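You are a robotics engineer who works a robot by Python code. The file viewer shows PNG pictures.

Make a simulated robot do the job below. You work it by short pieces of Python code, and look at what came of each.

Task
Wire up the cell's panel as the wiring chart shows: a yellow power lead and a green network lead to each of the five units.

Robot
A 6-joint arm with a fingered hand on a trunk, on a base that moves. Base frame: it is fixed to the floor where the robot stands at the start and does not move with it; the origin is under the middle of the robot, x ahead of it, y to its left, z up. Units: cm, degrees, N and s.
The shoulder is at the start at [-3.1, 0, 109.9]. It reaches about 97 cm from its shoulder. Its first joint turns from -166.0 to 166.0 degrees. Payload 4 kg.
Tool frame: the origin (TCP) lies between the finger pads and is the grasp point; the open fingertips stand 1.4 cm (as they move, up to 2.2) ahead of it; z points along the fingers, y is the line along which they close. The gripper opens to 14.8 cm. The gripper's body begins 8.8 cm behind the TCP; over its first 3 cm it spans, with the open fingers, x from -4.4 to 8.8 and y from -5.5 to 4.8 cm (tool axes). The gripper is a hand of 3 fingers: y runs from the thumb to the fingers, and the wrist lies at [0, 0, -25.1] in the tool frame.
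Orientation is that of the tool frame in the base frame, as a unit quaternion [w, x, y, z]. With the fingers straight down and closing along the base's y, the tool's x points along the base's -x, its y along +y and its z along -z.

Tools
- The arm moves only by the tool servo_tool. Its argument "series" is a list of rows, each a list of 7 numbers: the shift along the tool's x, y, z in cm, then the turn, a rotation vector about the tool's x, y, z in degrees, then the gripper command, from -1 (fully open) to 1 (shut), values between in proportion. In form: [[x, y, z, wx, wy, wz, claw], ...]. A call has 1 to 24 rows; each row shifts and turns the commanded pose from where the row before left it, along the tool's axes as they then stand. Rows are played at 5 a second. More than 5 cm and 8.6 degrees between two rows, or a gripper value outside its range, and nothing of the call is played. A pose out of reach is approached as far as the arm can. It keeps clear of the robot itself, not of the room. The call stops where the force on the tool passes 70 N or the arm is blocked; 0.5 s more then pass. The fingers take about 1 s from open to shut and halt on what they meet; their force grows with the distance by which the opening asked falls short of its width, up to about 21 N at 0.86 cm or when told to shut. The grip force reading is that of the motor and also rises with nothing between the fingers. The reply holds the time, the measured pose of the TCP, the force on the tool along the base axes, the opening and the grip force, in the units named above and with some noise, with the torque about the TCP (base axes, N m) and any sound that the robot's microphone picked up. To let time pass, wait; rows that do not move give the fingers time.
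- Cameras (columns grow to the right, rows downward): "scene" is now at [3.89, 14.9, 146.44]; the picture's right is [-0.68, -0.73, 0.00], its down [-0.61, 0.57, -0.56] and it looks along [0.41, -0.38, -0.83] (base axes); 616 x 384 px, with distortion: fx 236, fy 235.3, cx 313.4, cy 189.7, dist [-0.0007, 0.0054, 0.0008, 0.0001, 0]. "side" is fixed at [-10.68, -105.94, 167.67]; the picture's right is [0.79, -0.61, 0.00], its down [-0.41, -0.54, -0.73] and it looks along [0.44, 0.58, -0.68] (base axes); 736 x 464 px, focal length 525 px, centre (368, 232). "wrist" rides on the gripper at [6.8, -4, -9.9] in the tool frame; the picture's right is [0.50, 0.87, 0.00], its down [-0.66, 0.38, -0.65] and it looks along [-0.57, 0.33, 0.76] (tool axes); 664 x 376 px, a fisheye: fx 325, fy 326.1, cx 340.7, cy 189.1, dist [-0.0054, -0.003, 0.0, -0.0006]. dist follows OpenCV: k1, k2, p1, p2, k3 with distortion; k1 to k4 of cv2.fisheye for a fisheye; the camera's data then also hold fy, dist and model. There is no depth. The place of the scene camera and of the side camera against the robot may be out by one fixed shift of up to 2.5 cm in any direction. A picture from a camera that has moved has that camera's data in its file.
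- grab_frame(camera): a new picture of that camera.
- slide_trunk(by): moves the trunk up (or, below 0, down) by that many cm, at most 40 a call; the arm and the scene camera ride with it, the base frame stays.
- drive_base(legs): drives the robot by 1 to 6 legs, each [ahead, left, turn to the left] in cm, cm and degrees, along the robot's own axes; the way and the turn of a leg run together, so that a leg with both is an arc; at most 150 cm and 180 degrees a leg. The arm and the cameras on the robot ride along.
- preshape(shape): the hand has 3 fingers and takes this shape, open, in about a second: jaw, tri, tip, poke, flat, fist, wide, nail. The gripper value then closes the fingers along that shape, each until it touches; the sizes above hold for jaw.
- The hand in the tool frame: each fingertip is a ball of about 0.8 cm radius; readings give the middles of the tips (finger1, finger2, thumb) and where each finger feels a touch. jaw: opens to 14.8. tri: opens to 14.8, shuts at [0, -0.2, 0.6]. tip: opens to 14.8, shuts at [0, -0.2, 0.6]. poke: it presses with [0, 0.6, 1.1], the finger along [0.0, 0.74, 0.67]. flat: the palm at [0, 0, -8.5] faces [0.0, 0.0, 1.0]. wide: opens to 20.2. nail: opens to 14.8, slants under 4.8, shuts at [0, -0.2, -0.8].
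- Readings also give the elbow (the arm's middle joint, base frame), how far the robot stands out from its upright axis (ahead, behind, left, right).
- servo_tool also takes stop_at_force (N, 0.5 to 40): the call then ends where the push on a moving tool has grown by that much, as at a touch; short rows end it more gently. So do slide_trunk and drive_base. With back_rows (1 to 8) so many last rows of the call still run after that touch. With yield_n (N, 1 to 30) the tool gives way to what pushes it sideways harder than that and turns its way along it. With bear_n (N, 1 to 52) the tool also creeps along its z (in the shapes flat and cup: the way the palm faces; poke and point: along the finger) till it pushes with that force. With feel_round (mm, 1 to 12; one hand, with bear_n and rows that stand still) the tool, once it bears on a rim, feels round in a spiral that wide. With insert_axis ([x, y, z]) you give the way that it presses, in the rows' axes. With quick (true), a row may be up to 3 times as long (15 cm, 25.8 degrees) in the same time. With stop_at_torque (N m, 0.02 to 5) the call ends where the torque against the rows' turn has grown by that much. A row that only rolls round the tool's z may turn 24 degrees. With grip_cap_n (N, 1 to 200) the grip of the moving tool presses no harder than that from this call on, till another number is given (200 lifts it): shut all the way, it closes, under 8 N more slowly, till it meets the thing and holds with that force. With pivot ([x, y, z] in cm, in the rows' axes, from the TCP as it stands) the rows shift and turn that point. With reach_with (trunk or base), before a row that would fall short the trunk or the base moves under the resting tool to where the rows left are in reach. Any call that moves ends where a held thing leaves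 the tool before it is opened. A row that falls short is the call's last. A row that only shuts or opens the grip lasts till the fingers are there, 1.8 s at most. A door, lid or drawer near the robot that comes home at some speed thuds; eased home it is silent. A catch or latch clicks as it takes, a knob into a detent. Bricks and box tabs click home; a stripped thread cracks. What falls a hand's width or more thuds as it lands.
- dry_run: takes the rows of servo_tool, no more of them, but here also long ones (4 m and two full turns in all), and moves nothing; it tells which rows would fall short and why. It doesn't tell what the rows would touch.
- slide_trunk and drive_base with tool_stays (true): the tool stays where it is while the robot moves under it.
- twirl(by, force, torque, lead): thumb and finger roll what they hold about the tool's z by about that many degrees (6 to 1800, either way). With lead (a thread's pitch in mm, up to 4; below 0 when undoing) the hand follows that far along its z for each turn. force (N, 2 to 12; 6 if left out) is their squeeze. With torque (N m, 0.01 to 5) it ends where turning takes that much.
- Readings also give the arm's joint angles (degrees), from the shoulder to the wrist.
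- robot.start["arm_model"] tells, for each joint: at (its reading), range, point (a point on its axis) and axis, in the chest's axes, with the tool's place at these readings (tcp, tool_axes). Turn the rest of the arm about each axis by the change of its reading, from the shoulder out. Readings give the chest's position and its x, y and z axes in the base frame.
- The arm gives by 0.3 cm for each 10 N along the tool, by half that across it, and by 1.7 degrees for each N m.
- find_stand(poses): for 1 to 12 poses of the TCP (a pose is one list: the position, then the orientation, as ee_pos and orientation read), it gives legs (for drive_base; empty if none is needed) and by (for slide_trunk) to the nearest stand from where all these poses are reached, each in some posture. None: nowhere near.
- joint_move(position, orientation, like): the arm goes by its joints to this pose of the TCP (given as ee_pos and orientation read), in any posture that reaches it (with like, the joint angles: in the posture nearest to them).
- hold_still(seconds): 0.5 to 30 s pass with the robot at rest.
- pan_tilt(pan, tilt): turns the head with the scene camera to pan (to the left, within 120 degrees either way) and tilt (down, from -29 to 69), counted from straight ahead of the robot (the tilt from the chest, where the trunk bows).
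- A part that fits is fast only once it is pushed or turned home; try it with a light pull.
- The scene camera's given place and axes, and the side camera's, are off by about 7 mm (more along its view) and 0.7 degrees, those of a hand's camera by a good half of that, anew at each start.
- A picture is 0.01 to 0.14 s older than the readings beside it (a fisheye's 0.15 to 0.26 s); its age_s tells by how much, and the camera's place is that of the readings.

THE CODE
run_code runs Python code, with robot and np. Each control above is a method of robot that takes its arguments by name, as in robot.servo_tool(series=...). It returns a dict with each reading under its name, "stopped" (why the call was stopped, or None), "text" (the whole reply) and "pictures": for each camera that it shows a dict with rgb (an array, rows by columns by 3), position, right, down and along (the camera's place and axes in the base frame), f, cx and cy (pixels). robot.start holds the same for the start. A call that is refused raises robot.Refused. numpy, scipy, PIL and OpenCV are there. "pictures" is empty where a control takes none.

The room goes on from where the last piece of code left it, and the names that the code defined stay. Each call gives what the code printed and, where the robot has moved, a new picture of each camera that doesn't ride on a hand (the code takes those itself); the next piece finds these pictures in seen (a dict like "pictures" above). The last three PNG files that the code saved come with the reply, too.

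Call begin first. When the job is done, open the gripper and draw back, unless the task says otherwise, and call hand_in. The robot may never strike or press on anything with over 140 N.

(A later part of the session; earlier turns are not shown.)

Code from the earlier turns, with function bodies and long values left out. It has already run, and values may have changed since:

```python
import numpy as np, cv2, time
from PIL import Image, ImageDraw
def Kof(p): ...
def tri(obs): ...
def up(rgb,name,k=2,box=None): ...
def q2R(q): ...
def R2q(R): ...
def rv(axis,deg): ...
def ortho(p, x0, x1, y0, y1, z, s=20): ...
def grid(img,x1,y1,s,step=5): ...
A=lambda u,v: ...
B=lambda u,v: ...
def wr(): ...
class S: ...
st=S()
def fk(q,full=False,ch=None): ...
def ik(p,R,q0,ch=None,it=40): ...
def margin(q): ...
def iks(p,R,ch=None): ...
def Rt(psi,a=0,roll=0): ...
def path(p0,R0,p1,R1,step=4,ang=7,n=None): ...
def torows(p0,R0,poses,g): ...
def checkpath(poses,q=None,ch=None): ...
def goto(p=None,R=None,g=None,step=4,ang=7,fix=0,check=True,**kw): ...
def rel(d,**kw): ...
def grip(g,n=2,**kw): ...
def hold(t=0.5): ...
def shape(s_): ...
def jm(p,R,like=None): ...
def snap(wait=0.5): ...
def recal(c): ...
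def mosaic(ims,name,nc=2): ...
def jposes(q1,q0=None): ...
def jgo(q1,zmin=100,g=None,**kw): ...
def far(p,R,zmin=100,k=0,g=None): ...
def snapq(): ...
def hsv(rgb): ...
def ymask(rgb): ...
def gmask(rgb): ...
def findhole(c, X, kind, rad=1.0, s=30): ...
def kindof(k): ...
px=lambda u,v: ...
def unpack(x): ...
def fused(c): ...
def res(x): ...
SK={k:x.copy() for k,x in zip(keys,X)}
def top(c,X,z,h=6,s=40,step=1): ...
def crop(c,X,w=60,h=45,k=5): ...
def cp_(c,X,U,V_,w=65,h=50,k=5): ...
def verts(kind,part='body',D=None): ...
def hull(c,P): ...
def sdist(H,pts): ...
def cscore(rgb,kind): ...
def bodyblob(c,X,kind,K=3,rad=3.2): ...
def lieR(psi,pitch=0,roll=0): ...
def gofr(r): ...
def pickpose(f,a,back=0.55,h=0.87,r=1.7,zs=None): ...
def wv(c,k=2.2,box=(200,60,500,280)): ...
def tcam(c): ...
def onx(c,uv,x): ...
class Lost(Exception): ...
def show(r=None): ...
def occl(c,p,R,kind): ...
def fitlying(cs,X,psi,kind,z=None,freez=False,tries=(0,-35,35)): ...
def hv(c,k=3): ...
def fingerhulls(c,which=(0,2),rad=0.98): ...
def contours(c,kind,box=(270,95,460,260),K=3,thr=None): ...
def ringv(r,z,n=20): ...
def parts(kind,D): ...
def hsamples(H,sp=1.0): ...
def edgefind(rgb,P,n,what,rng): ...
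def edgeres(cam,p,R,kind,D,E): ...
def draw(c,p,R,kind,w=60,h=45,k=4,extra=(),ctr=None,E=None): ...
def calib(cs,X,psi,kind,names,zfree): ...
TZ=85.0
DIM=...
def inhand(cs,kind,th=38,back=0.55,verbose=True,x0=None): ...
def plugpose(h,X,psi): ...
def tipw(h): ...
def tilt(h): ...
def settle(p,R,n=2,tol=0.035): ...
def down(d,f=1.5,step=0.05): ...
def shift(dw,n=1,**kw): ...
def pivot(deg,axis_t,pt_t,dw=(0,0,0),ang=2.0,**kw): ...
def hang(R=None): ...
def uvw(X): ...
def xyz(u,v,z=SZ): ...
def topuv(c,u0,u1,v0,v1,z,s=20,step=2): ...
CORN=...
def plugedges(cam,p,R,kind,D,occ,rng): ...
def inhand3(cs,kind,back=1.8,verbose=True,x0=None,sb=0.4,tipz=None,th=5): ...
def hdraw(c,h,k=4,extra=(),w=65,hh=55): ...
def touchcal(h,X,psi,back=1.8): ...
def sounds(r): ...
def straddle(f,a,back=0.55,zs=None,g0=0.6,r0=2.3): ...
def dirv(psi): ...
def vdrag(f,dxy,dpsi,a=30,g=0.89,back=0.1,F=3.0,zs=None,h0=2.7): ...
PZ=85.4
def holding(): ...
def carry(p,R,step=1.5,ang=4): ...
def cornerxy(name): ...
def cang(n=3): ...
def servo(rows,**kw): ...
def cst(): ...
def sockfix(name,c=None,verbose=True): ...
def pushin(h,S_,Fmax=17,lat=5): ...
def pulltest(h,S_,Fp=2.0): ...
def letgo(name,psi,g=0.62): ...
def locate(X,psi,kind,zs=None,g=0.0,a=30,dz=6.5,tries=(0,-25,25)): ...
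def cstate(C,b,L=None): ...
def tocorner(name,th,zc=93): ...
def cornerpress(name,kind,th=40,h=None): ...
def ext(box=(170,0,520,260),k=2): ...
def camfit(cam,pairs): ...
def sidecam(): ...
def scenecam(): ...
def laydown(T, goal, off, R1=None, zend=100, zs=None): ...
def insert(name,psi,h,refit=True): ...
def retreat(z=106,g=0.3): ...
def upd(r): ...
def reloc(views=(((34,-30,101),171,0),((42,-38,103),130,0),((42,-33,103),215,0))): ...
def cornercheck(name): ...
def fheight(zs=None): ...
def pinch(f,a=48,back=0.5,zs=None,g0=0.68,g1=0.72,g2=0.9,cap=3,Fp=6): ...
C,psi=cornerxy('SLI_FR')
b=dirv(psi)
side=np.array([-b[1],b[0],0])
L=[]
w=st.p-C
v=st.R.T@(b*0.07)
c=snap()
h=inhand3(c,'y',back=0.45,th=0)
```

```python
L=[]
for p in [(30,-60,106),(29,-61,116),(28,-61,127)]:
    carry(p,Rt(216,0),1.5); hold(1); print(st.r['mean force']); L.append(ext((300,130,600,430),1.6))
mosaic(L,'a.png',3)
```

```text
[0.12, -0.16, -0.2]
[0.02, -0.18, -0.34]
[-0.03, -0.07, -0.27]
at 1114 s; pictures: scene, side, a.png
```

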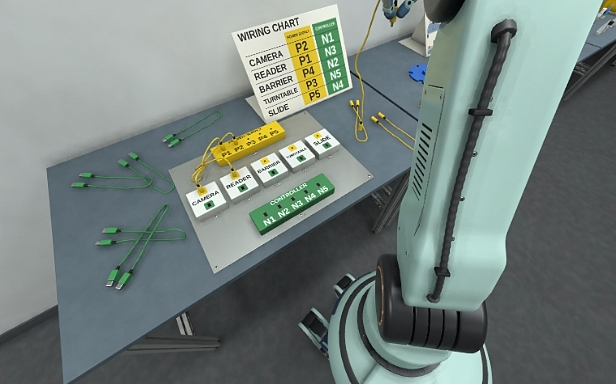

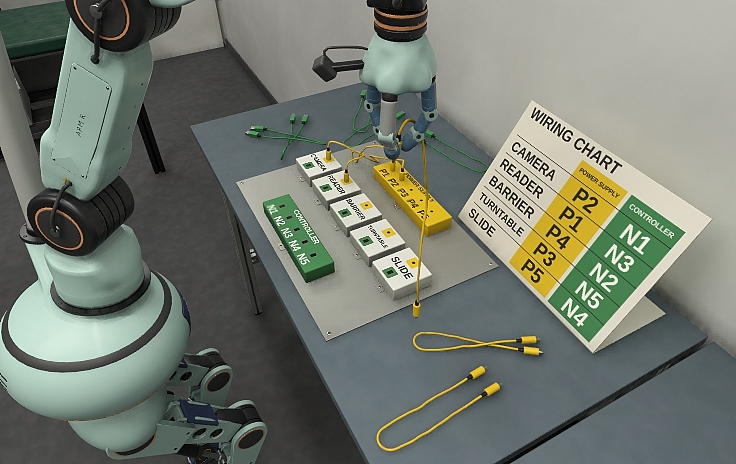

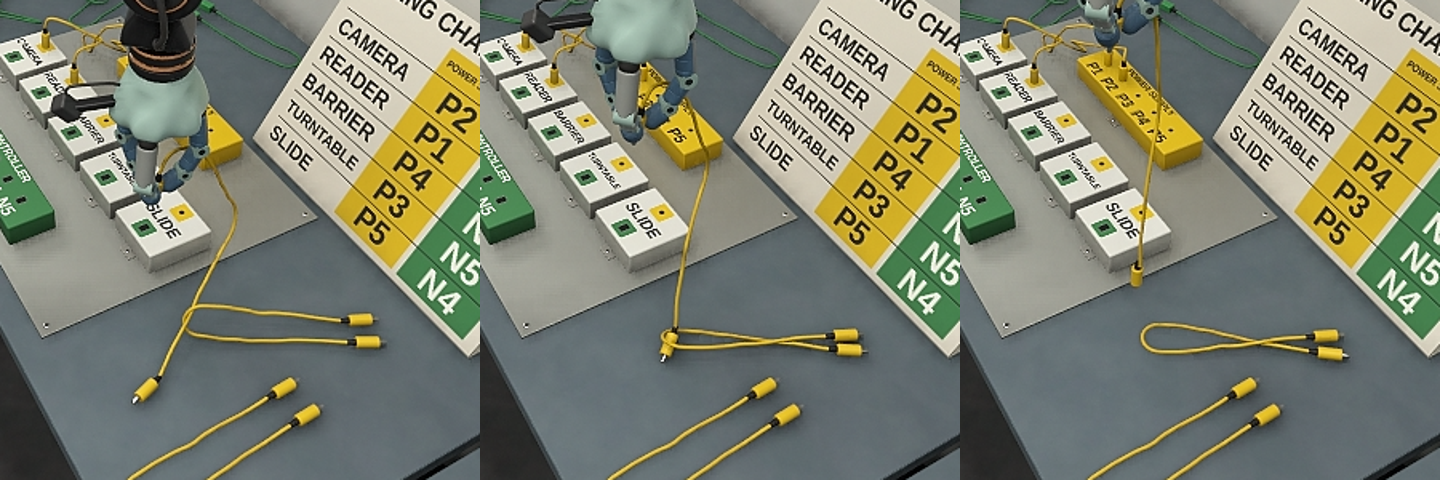

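```python
lib=r'''
def hangfind(kind,verbose=True):
    a_,b_=sidecam(),scenecam(); door=st.R[:,1]; X0=st.p+door*3.5+[0,0,-36]; ob=[]
    for cam in(a_,b_):
        B=bodyblob(cam,X0,kind,K=4,rad=6.0)
        if B is not None: ob.append((cam,B[1]))
    if len(ob)==2:
        X,e=tri(ob)
        if e.max()<0.6 and np.linalg.norm(X-X0)<6: off=X-[0,0,2.3]-st.p; print('hang',off,e); return off
    print('hang guess'); return X0-[0,0,2.3]-st.p
'''
open('lib32.py','w').write(lib); exec(lib)
a_,b_=sidecam(),scenecam(); print(tri([(a_,(417,309.5)),(b_,(361,127))])); off=hangfind('y')
T=xyz(56.5,-62); print(T, iks(np.r_[T[:2],TZ+2]-off,st.R))
```

```text
(array([ 31.61, -64.62,  91.68]), array([0.23, 0.23]))
hang [  3.58  -0.31 -37.42] [0.15 0.15]
[ 46.11 -70.08  88.8 ] []
at 1118 s; pictures: none, as the robot has not moved
```

```python
r=upd(robot.drive_base(legs=[[-2.0,-13.0,0]],tool_stays=True)); print(r['stopped'],r['robot x, y, heading'],r['chest position']); hold(2); show()
a_,b_=sidecam(),scenecam(); off=hangfind('y'); X=st.p+off+[0,0,2.3]
mosaic([crop(a_,X,30,30,6),crop(b_,X,30,30,6)],'a.png')
print(iks(np.r_[T[:2],TZ+2]-off,st.R)); cornercheck('SLI_BR')
```

```text
chest moved [ -1.92 -12.94  -0.03]
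None [-7.13, -38.39, -0.2] [-13.38, -38.41, 110.32]
p [ 28.11 -61.02 127.04] F [-0.07, 0.06, -0.24] w 1.36 gf 15.1 tips [[0.73, 0.43, 0.37], [-0.95, 0.7, 0.49], [-0.04, -1.27, 0.51]] {'touch': [[0.35, 0.18, 0.46], [-0.57, 0.36, 0.33], [-0.01, -0.73, 0.49]]} 
hang [  5.15  -1.57 -38.39] [0.08 0.08]
[array([ 33.92,  36.77,   0.  ,  23.82,   5.48, 111.9 , -67.84]), array([  33.92,   36.77,    0.  ,   23.82, -174.52, -111.9 ,  112.16])]
SLI_BR -44 []
SLI_BR -44 [[28, 74, 0, 23, 23, 115, -154], [28, 74, 0, 23, -157, -115, 26]]
SLI_BR 0 [[21, 35, 0, 90, 4, 47, -150], [21, 35, 0, 90, -176, -47, 30]]
at 1128 s; pictures: scene, side, a.png
```

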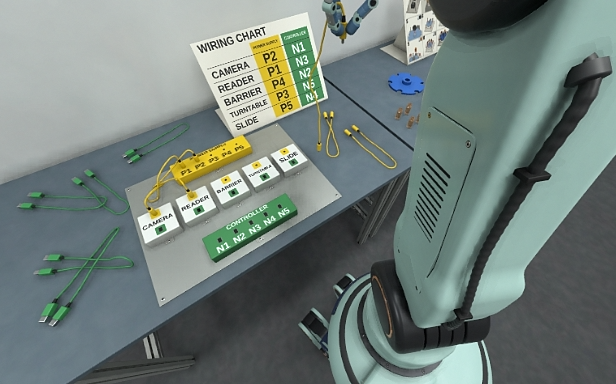

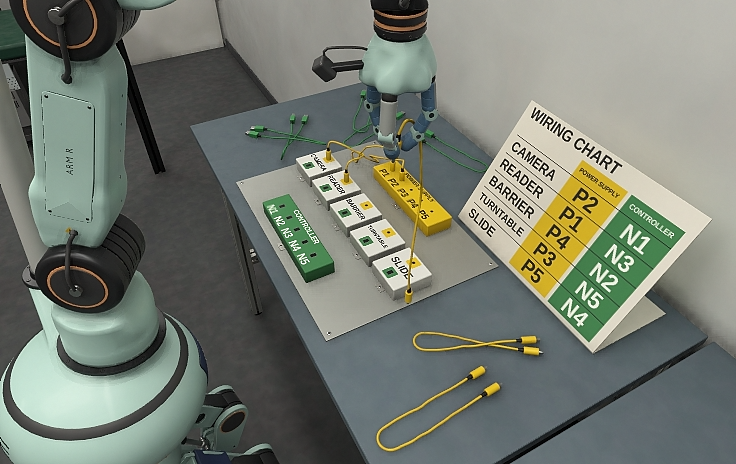

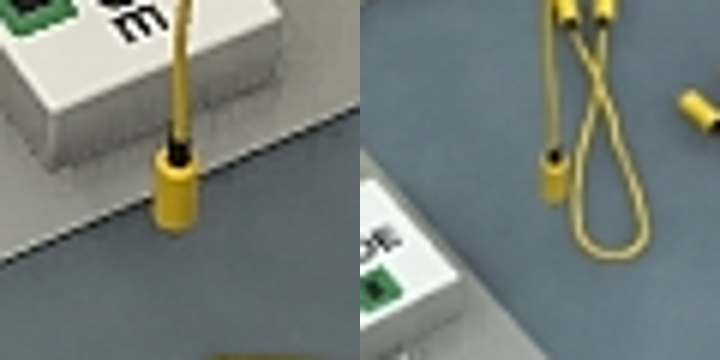

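```python
lib=r'''
def Rlean(psi,head,deg): return rv(dirv(head+90),-deg)@Rt(psi,0)   # fingers lean toward 'head'
def hangoff(R=None):
    R=st.R if R is None else R; d=R[:,1].copy(); d[2]=0; d/=np.linalg.norm(d); return d*3.6-R[:,2]*3.0*np.array([1,1,0])+[0,0,-38.3]
'''
open('lib33.py','w').write(lib); exec(lib)
print(Rlean(90,-25,15)[:,2])
carry((34,-62,127),Rlean(150,-25,15),0.8,3); carry((42,-65,127),Rlean(95,-25,22),0.6,3); hold(8)
off=hangoff(); print(off); hangfind('y')
S_=SK['P4']; psi=95
laydown((47.5,-69),S_[:2]+[-1,-2],off,Rt(psi,0),100)
c=snap(); h=inhand3(c,'y',back=0.6,th=0,x0=h['x'])
mosaic([ext((330,130,600,400),1.63).resize((440,440)),hdraw(c,h,4,[S_]).resize((440,440))],'a.png')
```

```text
[ 0.23 -0.11 -0.97]
[ -0.82  -3.13 -38.3 ]
hang [ -2.08  -3.89 -40.17] [0.16 0.16]
STOP: stopped in row 2: the held thing left the tool; the commanded pose is now the measured one
p [ 42.02 -65.08 126.95] F [-1.0, -0.2, 0.5] w 0.0 gf 21.2 tips [[0.38, 0.36, 0.79], [-0.43, 0.44, 0.84], [0.02, -0.41, 0.65]] {} [stop]
Traceback (most recent call last):
  File "code93", line 12, in <module>
    laydown((47.5,-69),S_[:2]+[-1,-2],off,Rt(psi,0),100)
    ~~~~~~~^^^^^^^^^^^^^^^^^^^^^^^^^^^^^^^^^^^^^^^^^^^^^
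Lost: stopped in row 2: the held thing left the tool; the commanded pose is now the measured one
at 1151 s; pictures: scene, side
```

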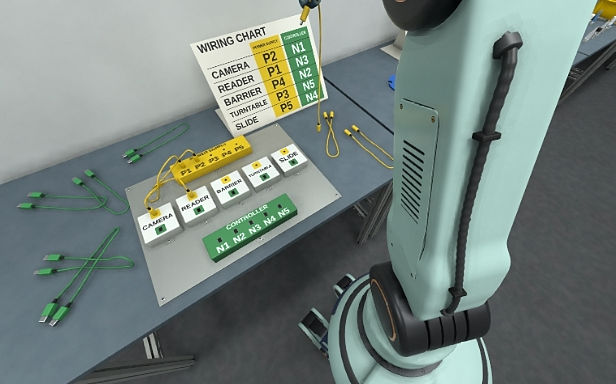

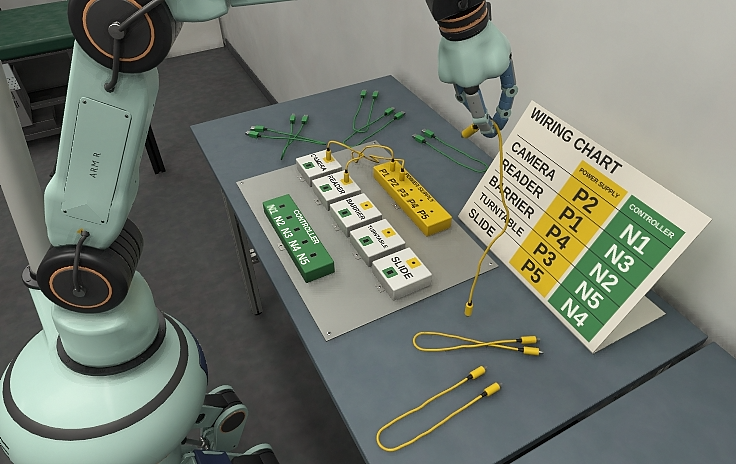

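```python
c=snap(); up(c['rgb'],'b.png',1)
goto((46,-66,125),step=0.7)
goto((36,-64,110),Rlean(120,-25,10),step=1.0,ang=3)
goto((26,-63,96),Rt(150,0),step=1.0,ang=3)
goto((23,-63,90),Rt(160,0),step=0.7,ang=3); ca=snap()
grip(0.5,3); hold(); cb=snap()
mosaic([ca['rgb'],cb['rgb']],'a.png')
```

```text
at 1172 s; pictures: scene, side, b.png, a.png
```

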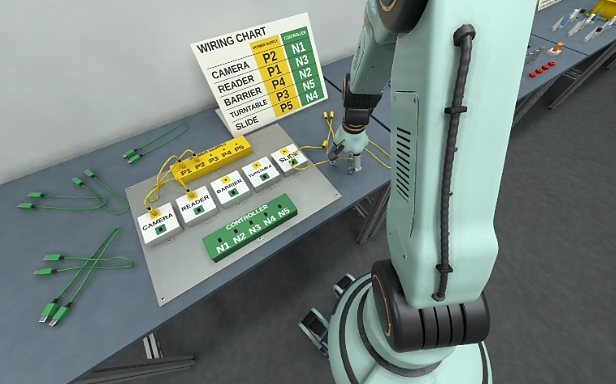

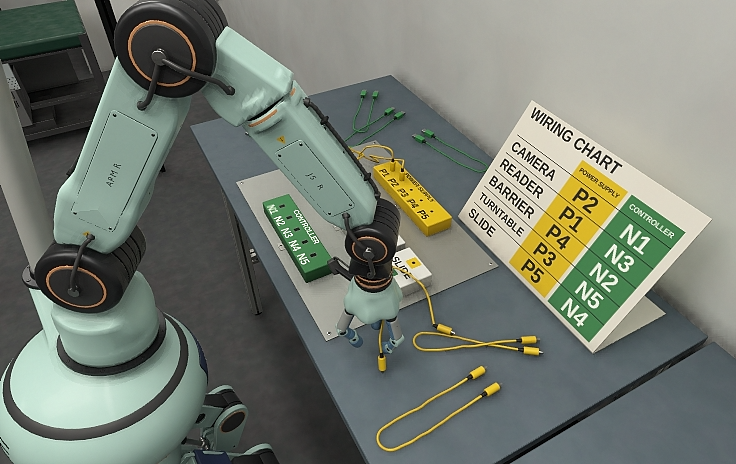

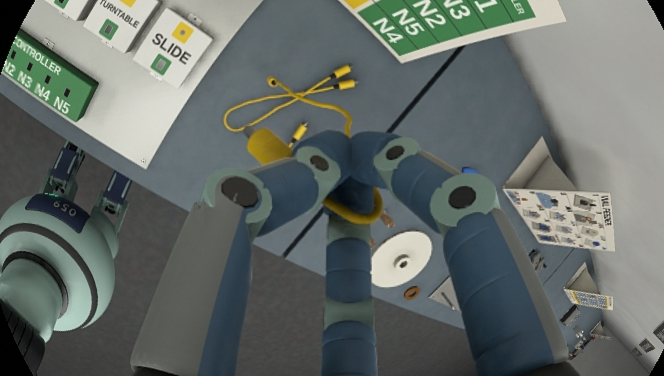

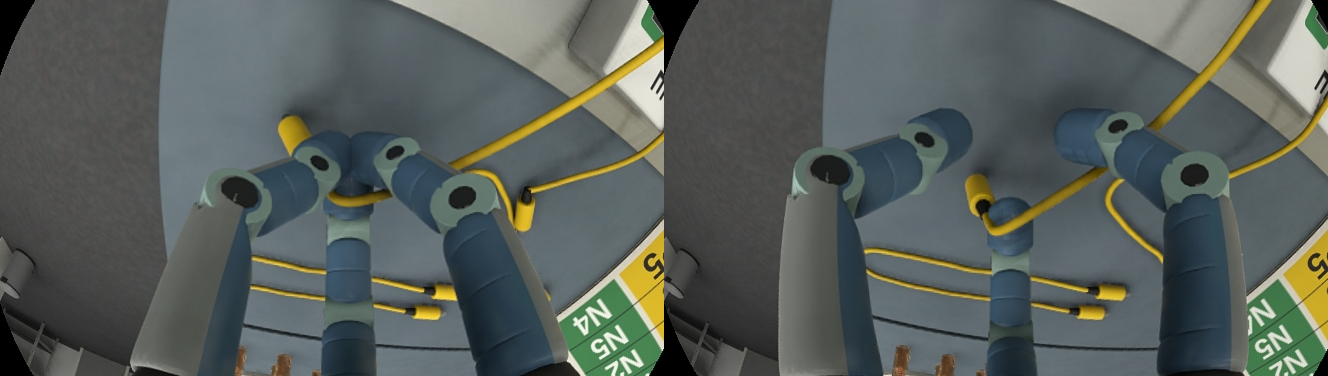

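```python
grip(0.2,2); grip(-0.4,3); hold(); rel((0,0,6),step=1); goto((30,-61,102),Rt(150,20),g=-1); c=snap()
top(c,(31,-64),85.6,18,26,5).save('a.png')
```

```text
at 1178 s; pictures: scene, side, a.png
```

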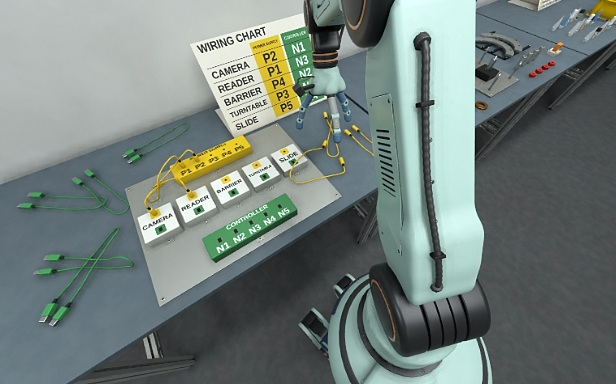

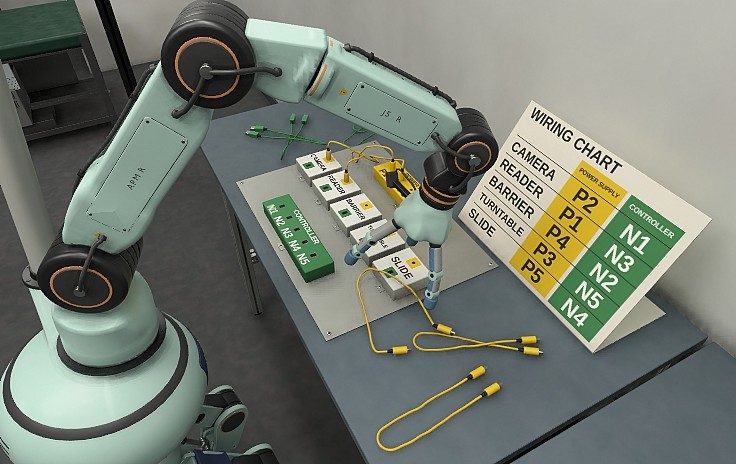

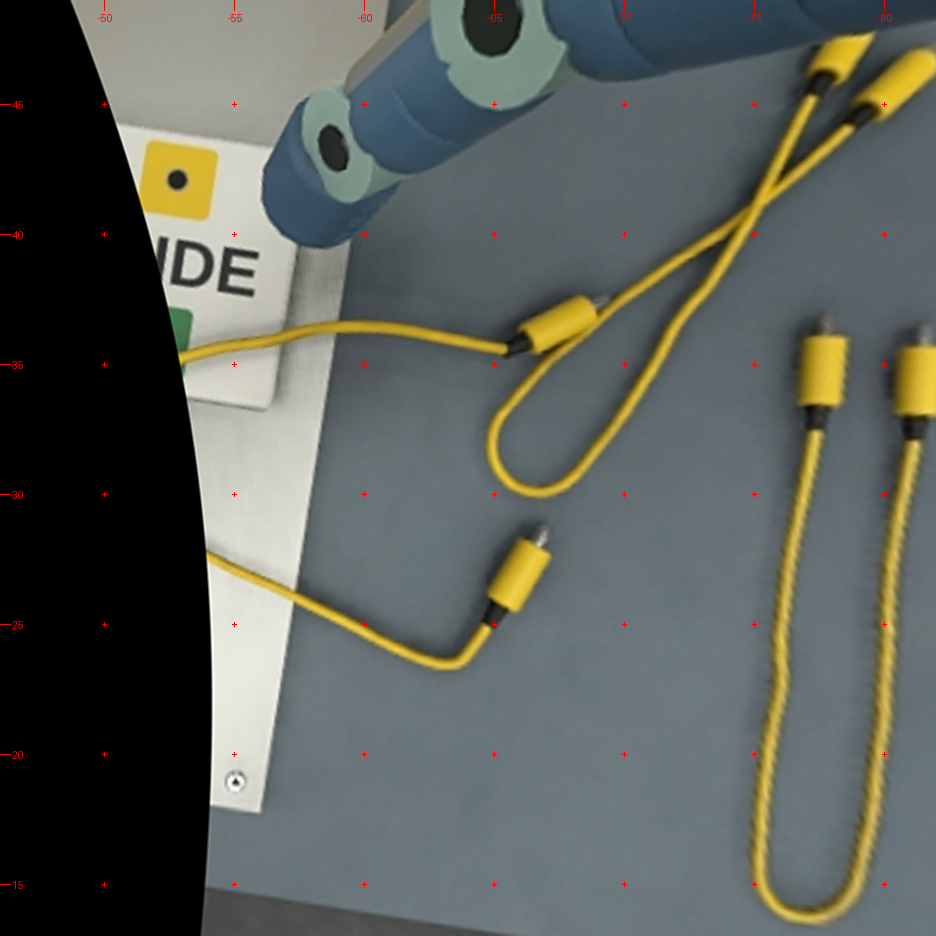

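```python
src=open('lib25.py').read()
old=src[src.index("        if o>goal+0.3:"):src.index("        shift(b*1.0+[0,0,0.4],3)")]
new='''        if o>goal+0.25:
            print('easing'); w=st.p-C; shift(-side*(w@side)*0.7); servo([[0,0,0,0,0,0,0.84 if kind=='y' else 0.78]]*2); c,o,sd,Fb=cstate(C,b,L)
            for k in range(3):
                if o<goal+0.03 or Fb>4: break
                shift(-b*min(0.15,o-goal+0.05)); c,o,sd,Fb=cstate(C,b)
            if o>goal+0.3: raise Exception('not in far enough')
        mt=(c['tips'][0]+c['tips'][1])/2; dz=(st.p+st.R@mt)[2]-PZ-(DIM[kind]['L']/2+DIM[kind]['pl']+0.25)
        shift(b*0.08)
        if dz>0: shift([0,0,-dz-0.06],6,stop_at_force=5); cstate(C,b)
        grip(1.0,2,grip_cap_n=8); hold(); grip(1.0,2,grip_cap_n=21); hold(); dt=DIM[kind]['L']/2+DIM[kind]['pl']+0.3
'''
src=src.replace(old,new).replace("Fb>6.5","Fb>5.5"); open('lib25.py','w').write(src); exec(src)
src=open('lib31.py').read().replace("back=0.5","back=0.45").replace("g2=0.9","g2=0.885").replace("Fp=6","Fp=4"); open('lib31.py','w').write(src); exec(src)
reloc(); far((27,-66,98),Rt(150,25),zmin=96,g=0)
f,c=locate((26.9,-66),147,'y'); L=vdrag(f,(-2.0,-3.0),-62)
f,c=locate((24.9,-69),85,'y')
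mosaic(L+[top(c,f['p'],85.6,6,42.5,1).crop((0,30,510,480))],'a.png',3)
```

```text
reloc n 24 shift [-0.15 -0.05  0.02] rot [-0.1  -0.06  0.  ] rms px 0.39
plug [ 26.8  -66.   148.97] err 0.25 0.58
p [ 26.66 -66.06  87.09] F [0.48, -0.22, 3.04] w 0.91 gf 0.1 tips [[1.05, 0.64, 0.5], [-0.96, 0.54, 0.46], [0.0, -1.16, 0.6]] {'touch': [[0.42, 0.69, 0.85], [-0.48, 0.72, 0.89], None]} 
finger height 1.41
p [ 24.95 -68.93  87.13] F [1.01, 0.54, 4.7] w 0.79 gf 0.0 tips [[1.1, 0.71, 0.65], [-0.98, 0.59, 0.57], [0.0, -1.16, 0.6]] {'touch': [[0.56, 0.81, 0.92], [-0.49, 0.71, 0.92], None]} 
plug [ 26.58 -66.36 -26.5 ] err 0.22 0.57
at 1214 s; pictures: scene, side, a.png
```

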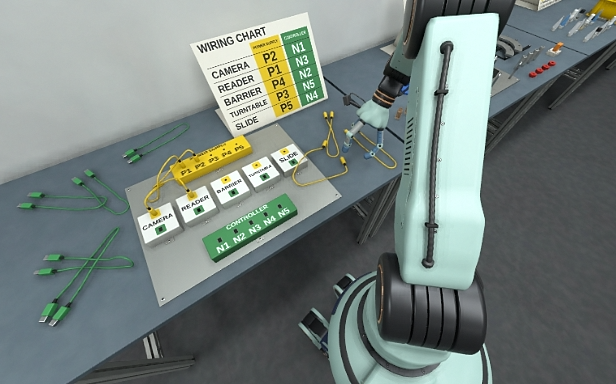

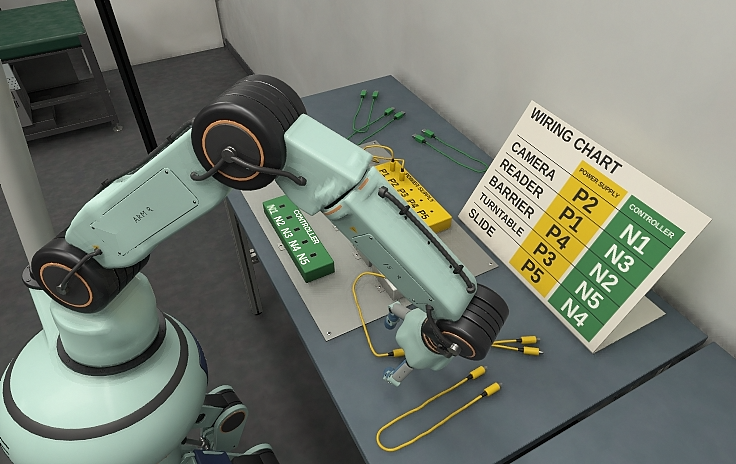

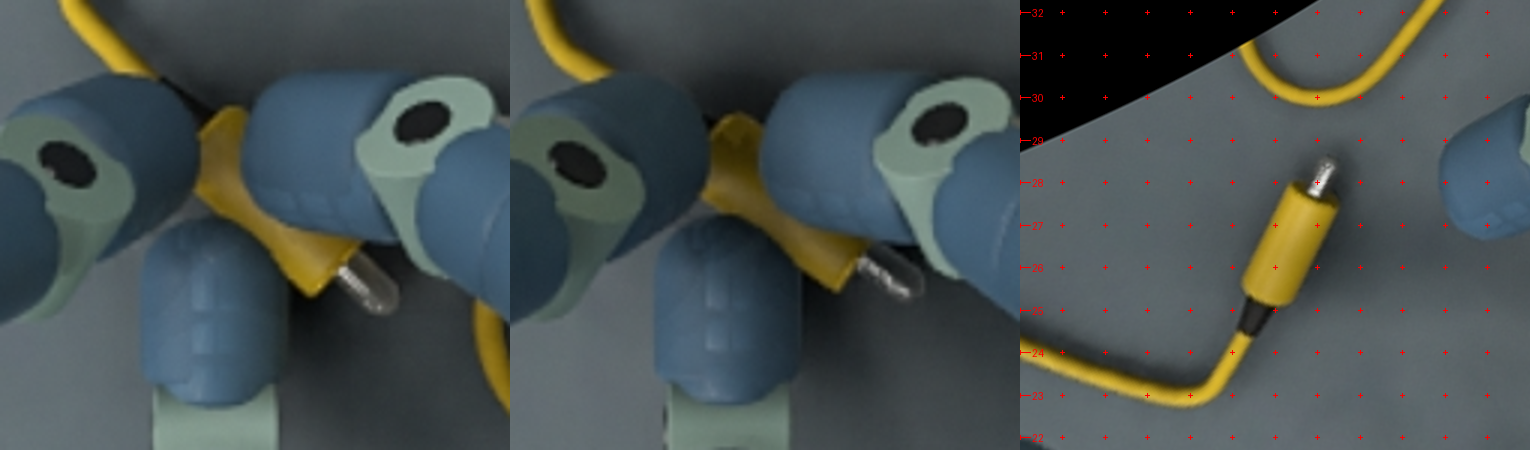

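```python
f['psi']=-26.5
for a in (40,46,52):
    print(a,[np.round(q).astype(int).tolist() for q in iks(*pickpose(f,a))])
cornercheck('SLI_FR'); cornercheck('N_FR'); print(st.q)
for nm_,X,ps in (('Y4',(48,-78),-35),('Y5',(34.6,-77.7),-2),('Y3b',(36.5,-67.5),-58)):
    print(nm_,[np.round(q).astype(int).tolist() for q in iks(*pickpose(dict(p=np.r_[X,85.6],psi=ps),46))])
```

```text
40 [[42, 25, 0, 142, 155, 36, 13], [42, 25, 0, 142, -25, -36, -167]]
46 [[43, 28, 0, 145, 158, 47, 8], [43, 28, 0, 145, -22, -47, -172]]
52 [[43, 32, 0, 147, 160, 59, 5], [43, 32, 0, 147, -20, -59, -175]]
SLI_FR -44 [[49, 28, 0, 124, -103, -52, 29], [49, 28, 0, 124, 77, 52, -151]]
SLI_FR -44 [[45, 31, 0, 124, -98, -50, 27], [45, 31, 0, 124, 82, 50, -153]]
SLI_FR 0 [[23, 24, 0, 111, 6, 37, -64], [23, 24, 0, 111, -174, -37, 116]]
N_FR -44 [[46, 16, 0, 156, 96, 50, -177], [46, 16, 0, 156, -84, -50, 3]]
N_FR -44 [[39, 22, 0, 155, 107, 50, 178], [39, 22, 0, 155, -73, -50, -2]]
N_FR 0 [[7, 10, 0, 139, 3, 23, -46], [7, 10, 0, 139, -177, -23, 134]]
[51.9 37.2  0.  92.3 28.  71.8 26.3]
Y4 [[33, 42, 0, 99, -9, -14, -167], [33, 42, 0, 99, 171, 14, 13]]
Y5 [[55, 39, 0, 111, 102, 42, 37], [55, 39, 0, 111, -78, -42, -143]]
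Y3b [[19, 31, 0, 125, -130, 32, -14], [19, 31, 0, 125, 50, -32, 166]]
at 1214 s; pictures: none, as the robot has not moved
```

```python
lib=r'''
def jstep(q1,dq=14,zmin=90,chk=False):
    q0=st.q.copy(); q1=np.array(q1,float); n=max(1,int(np.ceil(np.abs(q1-q0).max()/dq))); Q=[q0+(q1-q0)*k/n for k in range(1,n+1)]
    if abs(q0[5])>0 and q0[5]*q1[5]<0:
        Q=[q for q in Q[:-1] if abs(q[5])>3]+[Q[-1]]
    lo=min(fk(q)[0][2] for q in Q)
    if lo<zmin: raise Exception('joint path too low %.1f'%lo)
    for q in Q:
        p,R=fk(q); r=jm(p,R,q)
        if np.abs(st.q-q).max()>12: print('posture differs',np.round(st.q),np.round(q))
        if chk and not holding(): show(); raise Lost('lost in joint path')
def pickq(p,R,near):
    return min(iks(np.array(p,float),R),key=lambda q:np.abs(q-near).sum())
'''
open('lib34.py','w').write(lib); exec(lib)
goto((27,-66,104),Rt(85,10),g=0.3)
qa=pickq((27,-66,100),Rt(-20,42),np.array([42,25,0,142,-25,-36,-167])); print(qa,st.q)
print([np.round(fk(st.q+(qa-st.q)*k/8)[0]).tolist() for k in range(9)])
C,psi=cornerxy('SLI_FR'); qb=pickq((26,-63,97),Rt(240,5),np.array([23,24,0,111,6,37,-64])); print(qb)
for k in range(7):
    p,R=fk(qa+(qb-qa)*k/6); pl=R@np.array([0,-.72,.69]); print(p,'plug dir',pl,'thumb',-R[:,1])
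```

```text
[  47.01    3.08    0.    139.64  -69.59  -24.21 -128.43] [43.  15.1  0.  99.4 15.1 65.8 44.8]
[[27.0, -66.0, 104.0], [25.0, -70.0, 102.0], [23.0, -74.0, 102.0], [22.0, -77.0, 102.0], [23.0, -79.0, 102.0], [24.0, -78.0, 102.0], [25.0, -76.0, 102.0], [27.0, -72.0, 101.0], [27.0, -66.0, 100.0]]
[ 32.48  13.14   0.   114.11  -0.28  45.19 -92.15]
[ 27. -66. 100.] plug dir [ 0.94 -0.34 -0.03] thumb [ 0.7  -0.25  0.67]
[ 27.04 -70.27 100.02] plug dir [ 0.79 -0.61 -0.06] thumb [ 0.59 -0.49  0.64]
[ 26.41 -72.73  99.69] plug dir [ 0.57 -0.81 -0.12] thumb [ 0.41 -0.69  0.6 ]
[ 25.59 -73.18  98.97] plug dir [ 0.31 -0.92 -0.22] thumb [ 0.19 -0.84  0.51]
[ 25.04 -71.58  98.02] plug dir [ 0.05 -0.93 -0.35] thumb [-0.06 -0.92  0.39]
[ 25.12 -68.08  97.21] plug dir [-0.19 -0.85 -0.49] thumb [-0.29 -0.92  0.24]
[ 26. -63.  97.] plug dir [-0.39 -0.67 -0.62] thumb [-0.5  -0.86  0.09]
at 1215 s; pictures: scene, side
```

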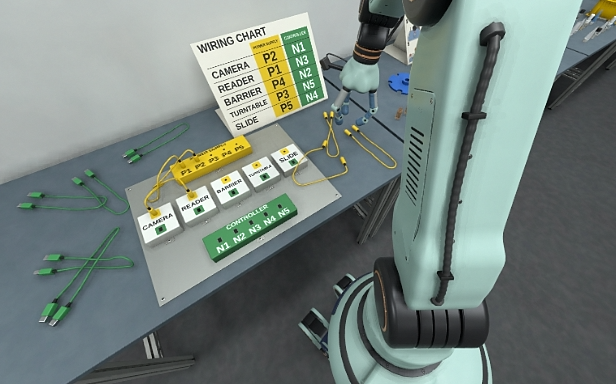

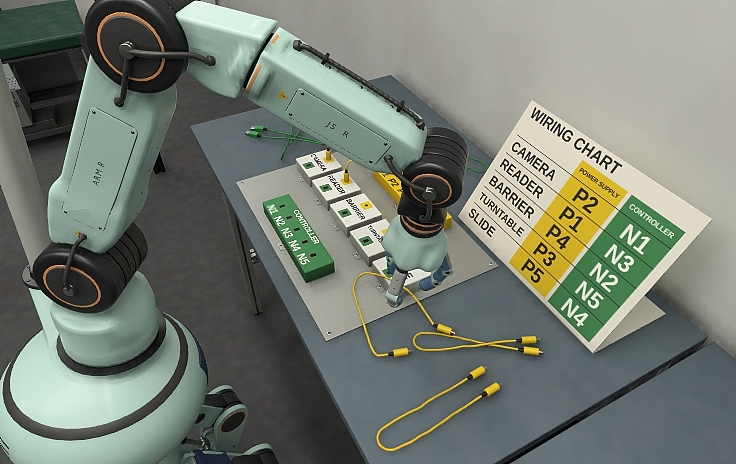

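```python
import os, re
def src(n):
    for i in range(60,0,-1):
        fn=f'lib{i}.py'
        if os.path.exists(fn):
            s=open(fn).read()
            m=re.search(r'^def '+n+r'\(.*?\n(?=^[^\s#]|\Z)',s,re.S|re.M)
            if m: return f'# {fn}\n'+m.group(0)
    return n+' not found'
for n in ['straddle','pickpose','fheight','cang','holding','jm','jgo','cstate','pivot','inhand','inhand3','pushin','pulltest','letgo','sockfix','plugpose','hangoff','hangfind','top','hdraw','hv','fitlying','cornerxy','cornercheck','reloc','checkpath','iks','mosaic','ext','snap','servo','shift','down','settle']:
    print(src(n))
print(CORN,DIM)
```

```text
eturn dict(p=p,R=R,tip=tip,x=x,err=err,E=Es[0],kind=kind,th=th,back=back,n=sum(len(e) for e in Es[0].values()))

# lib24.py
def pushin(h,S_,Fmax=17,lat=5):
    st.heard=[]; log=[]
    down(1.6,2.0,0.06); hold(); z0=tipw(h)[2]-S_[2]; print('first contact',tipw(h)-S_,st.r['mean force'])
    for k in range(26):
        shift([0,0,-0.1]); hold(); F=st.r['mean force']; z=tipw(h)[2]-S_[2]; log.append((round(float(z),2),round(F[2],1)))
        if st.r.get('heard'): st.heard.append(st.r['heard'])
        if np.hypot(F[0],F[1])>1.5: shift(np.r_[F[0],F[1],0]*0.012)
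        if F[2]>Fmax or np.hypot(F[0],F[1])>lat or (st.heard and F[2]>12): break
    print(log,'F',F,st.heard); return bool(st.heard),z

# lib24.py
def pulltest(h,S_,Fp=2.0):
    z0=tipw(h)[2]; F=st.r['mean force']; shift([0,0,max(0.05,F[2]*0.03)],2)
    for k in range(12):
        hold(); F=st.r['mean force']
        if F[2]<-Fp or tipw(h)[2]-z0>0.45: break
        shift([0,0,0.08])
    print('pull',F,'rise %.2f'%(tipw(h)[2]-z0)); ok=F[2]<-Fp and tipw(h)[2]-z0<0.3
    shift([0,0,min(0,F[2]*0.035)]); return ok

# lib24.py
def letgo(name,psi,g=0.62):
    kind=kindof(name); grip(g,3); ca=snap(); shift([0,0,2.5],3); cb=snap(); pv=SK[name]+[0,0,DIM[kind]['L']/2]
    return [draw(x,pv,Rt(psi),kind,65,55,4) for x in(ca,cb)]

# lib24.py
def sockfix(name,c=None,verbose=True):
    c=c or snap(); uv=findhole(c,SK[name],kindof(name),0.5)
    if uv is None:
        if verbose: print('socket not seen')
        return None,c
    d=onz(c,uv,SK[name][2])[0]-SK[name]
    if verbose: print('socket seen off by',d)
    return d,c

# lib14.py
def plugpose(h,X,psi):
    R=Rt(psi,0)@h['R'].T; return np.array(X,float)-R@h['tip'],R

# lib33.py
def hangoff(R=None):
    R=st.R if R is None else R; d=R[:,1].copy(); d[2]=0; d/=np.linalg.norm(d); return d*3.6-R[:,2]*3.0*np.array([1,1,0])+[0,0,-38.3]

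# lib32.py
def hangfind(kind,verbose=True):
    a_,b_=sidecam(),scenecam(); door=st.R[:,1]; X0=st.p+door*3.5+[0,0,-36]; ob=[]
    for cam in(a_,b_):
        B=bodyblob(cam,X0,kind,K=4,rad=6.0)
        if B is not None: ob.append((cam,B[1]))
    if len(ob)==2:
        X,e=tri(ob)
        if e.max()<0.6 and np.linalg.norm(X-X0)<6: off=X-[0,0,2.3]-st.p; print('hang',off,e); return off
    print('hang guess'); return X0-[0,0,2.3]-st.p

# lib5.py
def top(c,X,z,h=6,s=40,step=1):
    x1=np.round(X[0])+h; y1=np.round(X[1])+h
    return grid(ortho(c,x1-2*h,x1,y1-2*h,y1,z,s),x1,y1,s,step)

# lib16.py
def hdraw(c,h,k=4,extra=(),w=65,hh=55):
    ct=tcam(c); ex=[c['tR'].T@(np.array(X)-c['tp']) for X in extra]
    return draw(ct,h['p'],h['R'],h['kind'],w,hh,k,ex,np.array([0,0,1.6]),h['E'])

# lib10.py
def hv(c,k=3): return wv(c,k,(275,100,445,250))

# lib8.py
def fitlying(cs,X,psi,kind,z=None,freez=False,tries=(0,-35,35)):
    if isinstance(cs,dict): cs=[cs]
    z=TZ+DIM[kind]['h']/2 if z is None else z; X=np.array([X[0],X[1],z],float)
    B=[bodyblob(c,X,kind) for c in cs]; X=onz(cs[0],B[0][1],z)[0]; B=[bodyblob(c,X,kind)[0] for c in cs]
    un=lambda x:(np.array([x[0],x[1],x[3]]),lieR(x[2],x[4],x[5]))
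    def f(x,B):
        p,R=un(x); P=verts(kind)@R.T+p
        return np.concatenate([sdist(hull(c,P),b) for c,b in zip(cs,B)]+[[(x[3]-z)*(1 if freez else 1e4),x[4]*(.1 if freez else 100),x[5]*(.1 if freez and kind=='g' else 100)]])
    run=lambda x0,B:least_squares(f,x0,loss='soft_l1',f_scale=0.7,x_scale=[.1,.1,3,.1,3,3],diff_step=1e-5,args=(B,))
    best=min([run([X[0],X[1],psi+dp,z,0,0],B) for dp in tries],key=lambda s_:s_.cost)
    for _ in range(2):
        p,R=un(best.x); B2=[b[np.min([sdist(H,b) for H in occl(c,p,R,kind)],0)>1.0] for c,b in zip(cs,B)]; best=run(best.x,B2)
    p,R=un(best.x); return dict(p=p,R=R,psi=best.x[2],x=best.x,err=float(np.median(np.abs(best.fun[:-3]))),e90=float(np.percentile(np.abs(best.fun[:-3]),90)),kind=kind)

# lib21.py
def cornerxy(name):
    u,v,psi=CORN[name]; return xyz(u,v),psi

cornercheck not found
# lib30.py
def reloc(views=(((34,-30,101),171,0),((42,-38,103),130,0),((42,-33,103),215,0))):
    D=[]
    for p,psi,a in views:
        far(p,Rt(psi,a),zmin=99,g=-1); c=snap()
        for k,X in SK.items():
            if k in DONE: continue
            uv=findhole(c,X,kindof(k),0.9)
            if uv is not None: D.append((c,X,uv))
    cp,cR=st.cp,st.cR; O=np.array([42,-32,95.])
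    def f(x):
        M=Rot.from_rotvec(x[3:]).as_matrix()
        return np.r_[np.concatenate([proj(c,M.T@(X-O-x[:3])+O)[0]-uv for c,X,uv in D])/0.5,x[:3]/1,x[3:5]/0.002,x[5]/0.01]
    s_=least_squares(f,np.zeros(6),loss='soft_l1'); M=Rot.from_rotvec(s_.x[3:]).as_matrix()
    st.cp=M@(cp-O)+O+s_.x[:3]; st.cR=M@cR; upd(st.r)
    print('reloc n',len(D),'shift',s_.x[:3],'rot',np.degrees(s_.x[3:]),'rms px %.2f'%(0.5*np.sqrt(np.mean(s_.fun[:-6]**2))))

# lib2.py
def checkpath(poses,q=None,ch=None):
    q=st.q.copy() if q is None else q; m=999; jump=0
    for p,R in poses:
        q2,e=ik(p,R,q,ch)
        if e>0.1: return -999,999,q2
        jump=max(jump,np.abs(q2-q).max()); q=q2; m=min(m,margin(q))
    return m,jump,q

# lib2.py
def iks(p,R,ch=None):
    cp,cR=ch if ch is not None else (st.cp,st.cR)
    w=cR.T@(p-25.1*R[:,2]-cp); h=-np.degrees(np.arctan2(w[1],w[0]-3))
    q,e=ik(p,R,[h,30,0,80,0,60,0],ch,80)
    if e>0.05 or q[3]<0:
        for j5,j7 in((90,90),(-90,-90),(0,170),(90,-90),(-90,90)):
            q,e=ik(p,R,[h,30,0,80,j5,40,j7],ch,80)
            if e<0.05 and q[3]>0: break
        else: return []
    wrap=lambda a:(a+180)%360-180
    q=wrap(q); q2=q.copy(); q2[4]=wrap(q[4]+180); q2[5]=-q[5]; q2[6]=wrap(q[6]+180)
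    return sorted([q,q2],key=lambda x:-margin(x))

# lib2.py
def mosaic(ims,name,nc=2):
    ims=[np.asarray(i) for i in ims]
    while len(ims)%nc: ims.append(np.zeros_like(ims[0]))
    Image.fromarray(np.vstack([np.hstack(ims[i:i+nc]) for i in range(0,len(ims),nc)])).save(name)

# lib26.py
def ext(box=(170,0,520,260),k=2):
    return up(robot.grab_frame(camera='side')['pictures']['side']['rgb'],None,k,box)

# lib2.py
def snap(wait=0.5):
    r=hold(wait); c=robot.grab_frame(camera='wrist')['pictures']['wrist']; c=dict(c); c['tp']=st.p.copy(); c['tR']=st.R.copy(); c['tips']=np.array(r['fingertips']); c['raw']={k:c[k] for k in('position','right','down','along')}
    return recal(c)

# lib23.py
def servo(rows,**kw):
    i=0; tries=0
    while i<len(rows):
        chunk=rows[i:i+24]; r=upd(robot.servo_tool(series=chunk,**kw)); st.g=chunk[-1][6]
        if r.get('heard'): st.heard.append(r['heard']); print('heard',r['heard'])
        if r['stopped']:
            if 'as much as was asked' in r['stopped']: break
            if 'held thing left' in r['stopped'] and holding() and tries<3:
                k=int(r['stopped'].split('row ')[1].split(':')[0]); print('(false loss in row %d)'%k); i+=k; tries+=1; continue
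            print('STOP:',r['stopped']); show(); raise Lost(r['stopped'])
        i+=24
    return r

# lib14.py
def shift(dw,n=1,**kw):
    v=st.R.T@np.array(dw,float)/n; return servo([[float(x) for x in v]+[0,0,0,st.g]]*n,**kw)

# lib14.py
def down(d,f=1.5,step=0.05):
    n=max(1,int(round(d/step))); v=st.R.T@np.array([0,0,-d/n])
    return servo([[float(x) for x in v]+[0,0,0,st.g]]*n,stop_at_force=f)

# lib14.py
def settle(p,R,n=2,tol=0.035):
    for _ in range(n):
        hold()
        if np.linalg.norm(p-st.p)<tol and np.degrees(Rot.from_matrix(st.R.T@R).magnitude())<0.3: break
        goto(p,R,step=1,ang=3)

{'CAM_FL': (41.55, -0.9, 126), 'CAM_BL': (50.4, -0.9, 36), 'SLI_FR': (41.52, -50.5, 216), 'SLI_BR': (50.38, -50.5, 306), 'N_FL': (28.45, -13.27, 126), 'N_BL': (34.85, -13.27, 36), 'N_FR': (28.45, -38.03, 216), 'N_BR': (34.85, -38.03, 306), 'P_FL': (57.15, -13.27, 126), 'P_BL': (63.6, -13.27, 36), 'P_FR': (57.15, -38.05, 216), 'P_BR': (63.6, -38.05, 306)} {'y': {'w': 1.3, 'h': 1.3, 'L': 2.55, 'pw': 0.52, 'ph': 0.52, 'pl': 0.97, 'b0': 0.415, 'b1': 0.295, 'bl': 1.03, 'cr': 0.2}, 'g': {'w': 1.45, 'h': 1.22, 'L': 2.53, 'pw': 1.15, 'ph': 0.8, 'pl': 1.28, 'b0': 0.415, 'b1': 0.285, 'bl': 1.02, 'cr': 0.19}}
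at 1215 s; pictures: none, as the robot has not moved
```

```python
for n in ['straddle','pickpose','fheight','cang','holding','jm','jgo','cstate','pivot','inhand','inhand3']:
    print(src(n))
Image.fromarray(np.asarray(ext((0,0,736,464),2))).save('a.png')
Image.fromarray(np.asarray(up(robot.grab_frame(camera='scene')['pictures']['scene']['rgb'],None,2,(0,0,616,384)))).save('b.png')
```

```text
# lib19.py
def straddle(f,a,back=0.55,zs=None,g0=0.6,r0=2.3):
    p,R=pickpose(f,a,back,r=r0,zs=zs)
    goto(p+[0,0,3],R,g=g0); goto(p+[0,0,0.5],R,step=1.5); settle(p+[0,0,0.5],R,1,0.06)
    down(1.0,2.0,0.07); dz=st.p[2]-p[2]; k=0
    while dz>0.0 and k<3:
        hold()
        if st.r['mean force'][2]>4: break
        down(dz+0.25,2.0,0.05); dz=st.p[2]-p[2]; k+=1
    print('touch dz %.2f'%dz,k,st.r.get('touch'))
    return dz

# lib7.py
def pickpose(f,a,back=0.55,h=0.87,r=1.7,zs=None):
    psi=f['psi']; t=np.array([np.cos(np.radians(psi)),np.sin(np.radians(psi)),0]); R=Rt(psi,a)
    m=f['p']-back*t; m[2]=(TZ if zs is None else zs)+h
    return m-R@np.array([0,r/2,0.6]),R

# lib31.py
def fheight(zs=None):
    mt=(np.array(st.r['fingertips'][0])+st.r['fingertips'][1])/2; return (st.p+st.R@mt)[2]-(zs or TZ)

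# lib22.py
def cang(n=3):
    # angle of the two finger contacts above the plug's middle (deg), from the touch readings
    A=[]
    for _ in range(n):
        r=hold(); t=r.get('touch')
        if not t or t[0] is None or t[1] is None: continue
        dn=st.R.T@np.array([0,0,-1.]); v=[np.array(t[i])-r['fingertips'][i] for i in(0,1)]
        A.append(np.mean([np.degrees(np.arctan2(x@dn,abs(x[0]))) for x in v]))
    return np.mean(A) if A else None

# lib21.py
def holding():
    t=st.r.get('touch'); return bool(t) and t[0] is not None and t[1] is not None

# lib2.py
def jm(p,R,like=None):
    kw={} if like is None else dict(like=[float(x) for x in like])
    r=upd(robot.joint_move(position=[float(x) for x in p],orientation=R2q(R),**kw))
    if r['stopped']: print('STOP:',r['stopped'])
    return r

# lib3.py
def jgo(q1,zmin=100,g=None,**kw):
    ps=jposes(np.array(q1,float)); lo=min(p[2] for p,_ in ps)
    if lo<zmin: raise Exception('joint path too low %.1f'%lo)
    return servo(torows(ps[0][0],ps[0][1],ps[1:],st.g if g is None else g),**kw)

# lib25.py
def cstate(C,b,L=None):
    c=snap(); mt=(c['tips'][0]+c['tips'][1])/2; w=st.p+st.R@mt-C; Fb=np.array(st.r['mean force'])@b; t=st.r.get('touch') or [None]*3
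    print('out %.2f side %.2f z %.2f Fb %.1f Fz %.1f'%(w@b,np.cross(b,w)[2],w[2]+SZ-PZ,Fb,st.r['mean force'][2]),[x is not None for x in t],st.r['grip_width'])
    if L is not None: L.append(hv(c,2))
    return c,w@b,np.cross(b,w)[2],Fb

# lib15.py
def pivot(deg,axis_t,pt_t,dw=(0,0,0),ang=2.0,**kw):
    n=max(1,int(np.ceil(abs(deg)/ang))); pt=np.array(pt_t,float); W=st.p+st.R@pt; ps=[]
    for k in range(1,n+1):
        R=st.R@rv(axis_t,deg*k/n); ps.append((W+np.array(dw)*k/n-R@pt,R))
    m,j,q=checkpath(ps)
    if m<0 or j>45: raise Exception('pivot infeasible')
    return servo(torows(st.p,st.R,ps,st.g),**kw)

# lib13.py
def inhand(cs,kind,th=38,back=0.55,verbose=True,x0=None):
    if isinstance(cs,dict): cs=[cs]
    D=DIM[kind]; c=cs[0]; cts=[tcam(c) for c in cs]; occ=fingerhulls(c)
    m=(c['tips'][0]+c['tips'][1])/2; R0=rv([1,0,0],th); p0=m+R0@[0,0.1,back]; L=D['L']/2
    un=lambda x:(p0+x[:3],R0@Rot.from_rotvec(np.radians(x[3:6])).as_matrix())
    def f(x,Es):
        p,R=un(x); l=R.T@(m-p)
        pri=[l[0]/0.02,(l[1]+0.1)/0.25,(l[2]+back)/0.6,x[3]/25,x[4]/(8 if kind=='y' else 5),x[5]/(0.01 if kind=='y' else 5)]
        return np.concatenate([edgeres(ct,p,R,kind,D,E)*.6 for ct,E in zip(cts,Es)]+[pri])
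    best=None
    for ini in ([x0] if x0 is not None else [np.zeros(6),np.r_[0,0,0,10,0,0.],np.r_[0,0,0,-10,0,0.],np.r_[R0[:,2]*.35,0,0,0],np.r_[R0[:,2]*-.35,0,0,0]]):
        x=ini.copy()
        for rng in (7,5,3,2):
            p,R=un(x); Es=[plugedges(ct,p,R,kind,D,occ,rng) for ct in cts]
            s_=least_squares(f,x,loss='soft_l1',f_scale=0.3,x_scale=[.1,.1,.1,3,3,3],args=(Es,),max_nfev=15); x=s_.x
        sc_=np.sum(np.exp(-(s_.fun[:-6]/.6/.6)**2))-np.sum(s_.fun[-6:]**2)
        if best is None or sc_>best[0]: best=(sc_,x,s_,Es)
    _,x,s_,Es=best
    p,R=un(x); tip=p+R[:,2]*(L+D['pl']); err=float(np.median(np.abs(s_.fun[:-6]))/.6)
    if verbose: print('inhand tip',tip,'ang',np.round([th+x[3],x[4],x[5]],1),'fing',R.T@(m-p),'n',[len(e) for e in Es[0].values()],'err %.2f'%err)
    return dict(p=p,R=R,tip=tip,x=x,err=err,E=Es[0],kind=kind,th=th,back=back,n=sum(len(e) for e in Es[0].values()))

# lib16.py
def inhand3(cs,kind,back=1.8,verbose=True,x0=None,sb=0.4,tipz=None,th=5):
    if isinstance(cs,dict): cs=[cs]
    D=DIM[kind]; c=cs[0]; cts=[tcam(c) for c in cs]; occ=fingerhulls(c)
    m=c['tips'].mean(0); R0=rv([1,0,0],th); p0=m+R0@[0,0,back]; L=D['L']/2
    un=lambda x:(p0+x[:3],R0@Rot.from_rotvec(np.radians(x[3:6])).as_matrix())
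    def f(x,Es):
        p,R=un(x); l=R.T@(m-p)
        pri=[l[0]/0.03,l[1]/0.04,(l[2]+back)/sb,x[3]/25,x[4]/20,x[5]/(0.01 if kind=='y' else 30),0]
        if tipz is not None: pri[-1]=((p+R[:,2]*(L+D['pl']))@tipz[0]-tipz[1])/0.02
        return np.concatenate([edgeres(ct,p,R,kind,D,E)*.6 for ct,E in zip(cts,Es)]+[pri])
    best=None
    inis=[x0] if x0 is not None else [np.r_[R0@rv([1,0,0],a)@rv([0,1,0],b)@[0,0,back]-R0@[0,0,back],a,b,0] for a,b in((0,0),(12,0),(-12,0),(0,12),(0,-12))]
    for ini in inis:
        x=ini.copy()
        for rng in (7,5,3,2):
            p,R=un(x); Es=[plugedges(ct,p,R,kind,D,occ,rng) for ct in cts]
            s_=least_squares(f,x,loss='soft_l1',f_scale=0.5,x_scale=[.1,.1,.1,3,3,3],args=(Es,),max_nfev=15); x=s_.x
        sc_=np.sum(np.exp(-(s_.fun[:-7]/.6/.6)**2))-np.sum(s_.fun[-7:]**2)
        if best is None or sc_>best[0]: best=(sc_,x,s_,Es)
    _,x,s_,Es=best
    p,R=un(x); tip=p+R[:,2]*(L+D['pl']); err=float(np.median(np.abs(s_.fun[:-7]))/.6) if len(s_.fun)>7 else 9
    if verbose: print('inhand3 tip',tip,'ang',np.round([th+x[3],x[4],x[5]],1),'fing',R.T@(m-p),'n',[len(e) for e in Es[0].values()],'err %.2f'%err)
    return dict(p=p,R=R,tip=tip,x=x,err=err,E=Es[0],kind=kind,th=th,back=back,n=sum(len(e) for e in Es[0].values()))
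at 1215 s; pictures: a.png, b.png
```

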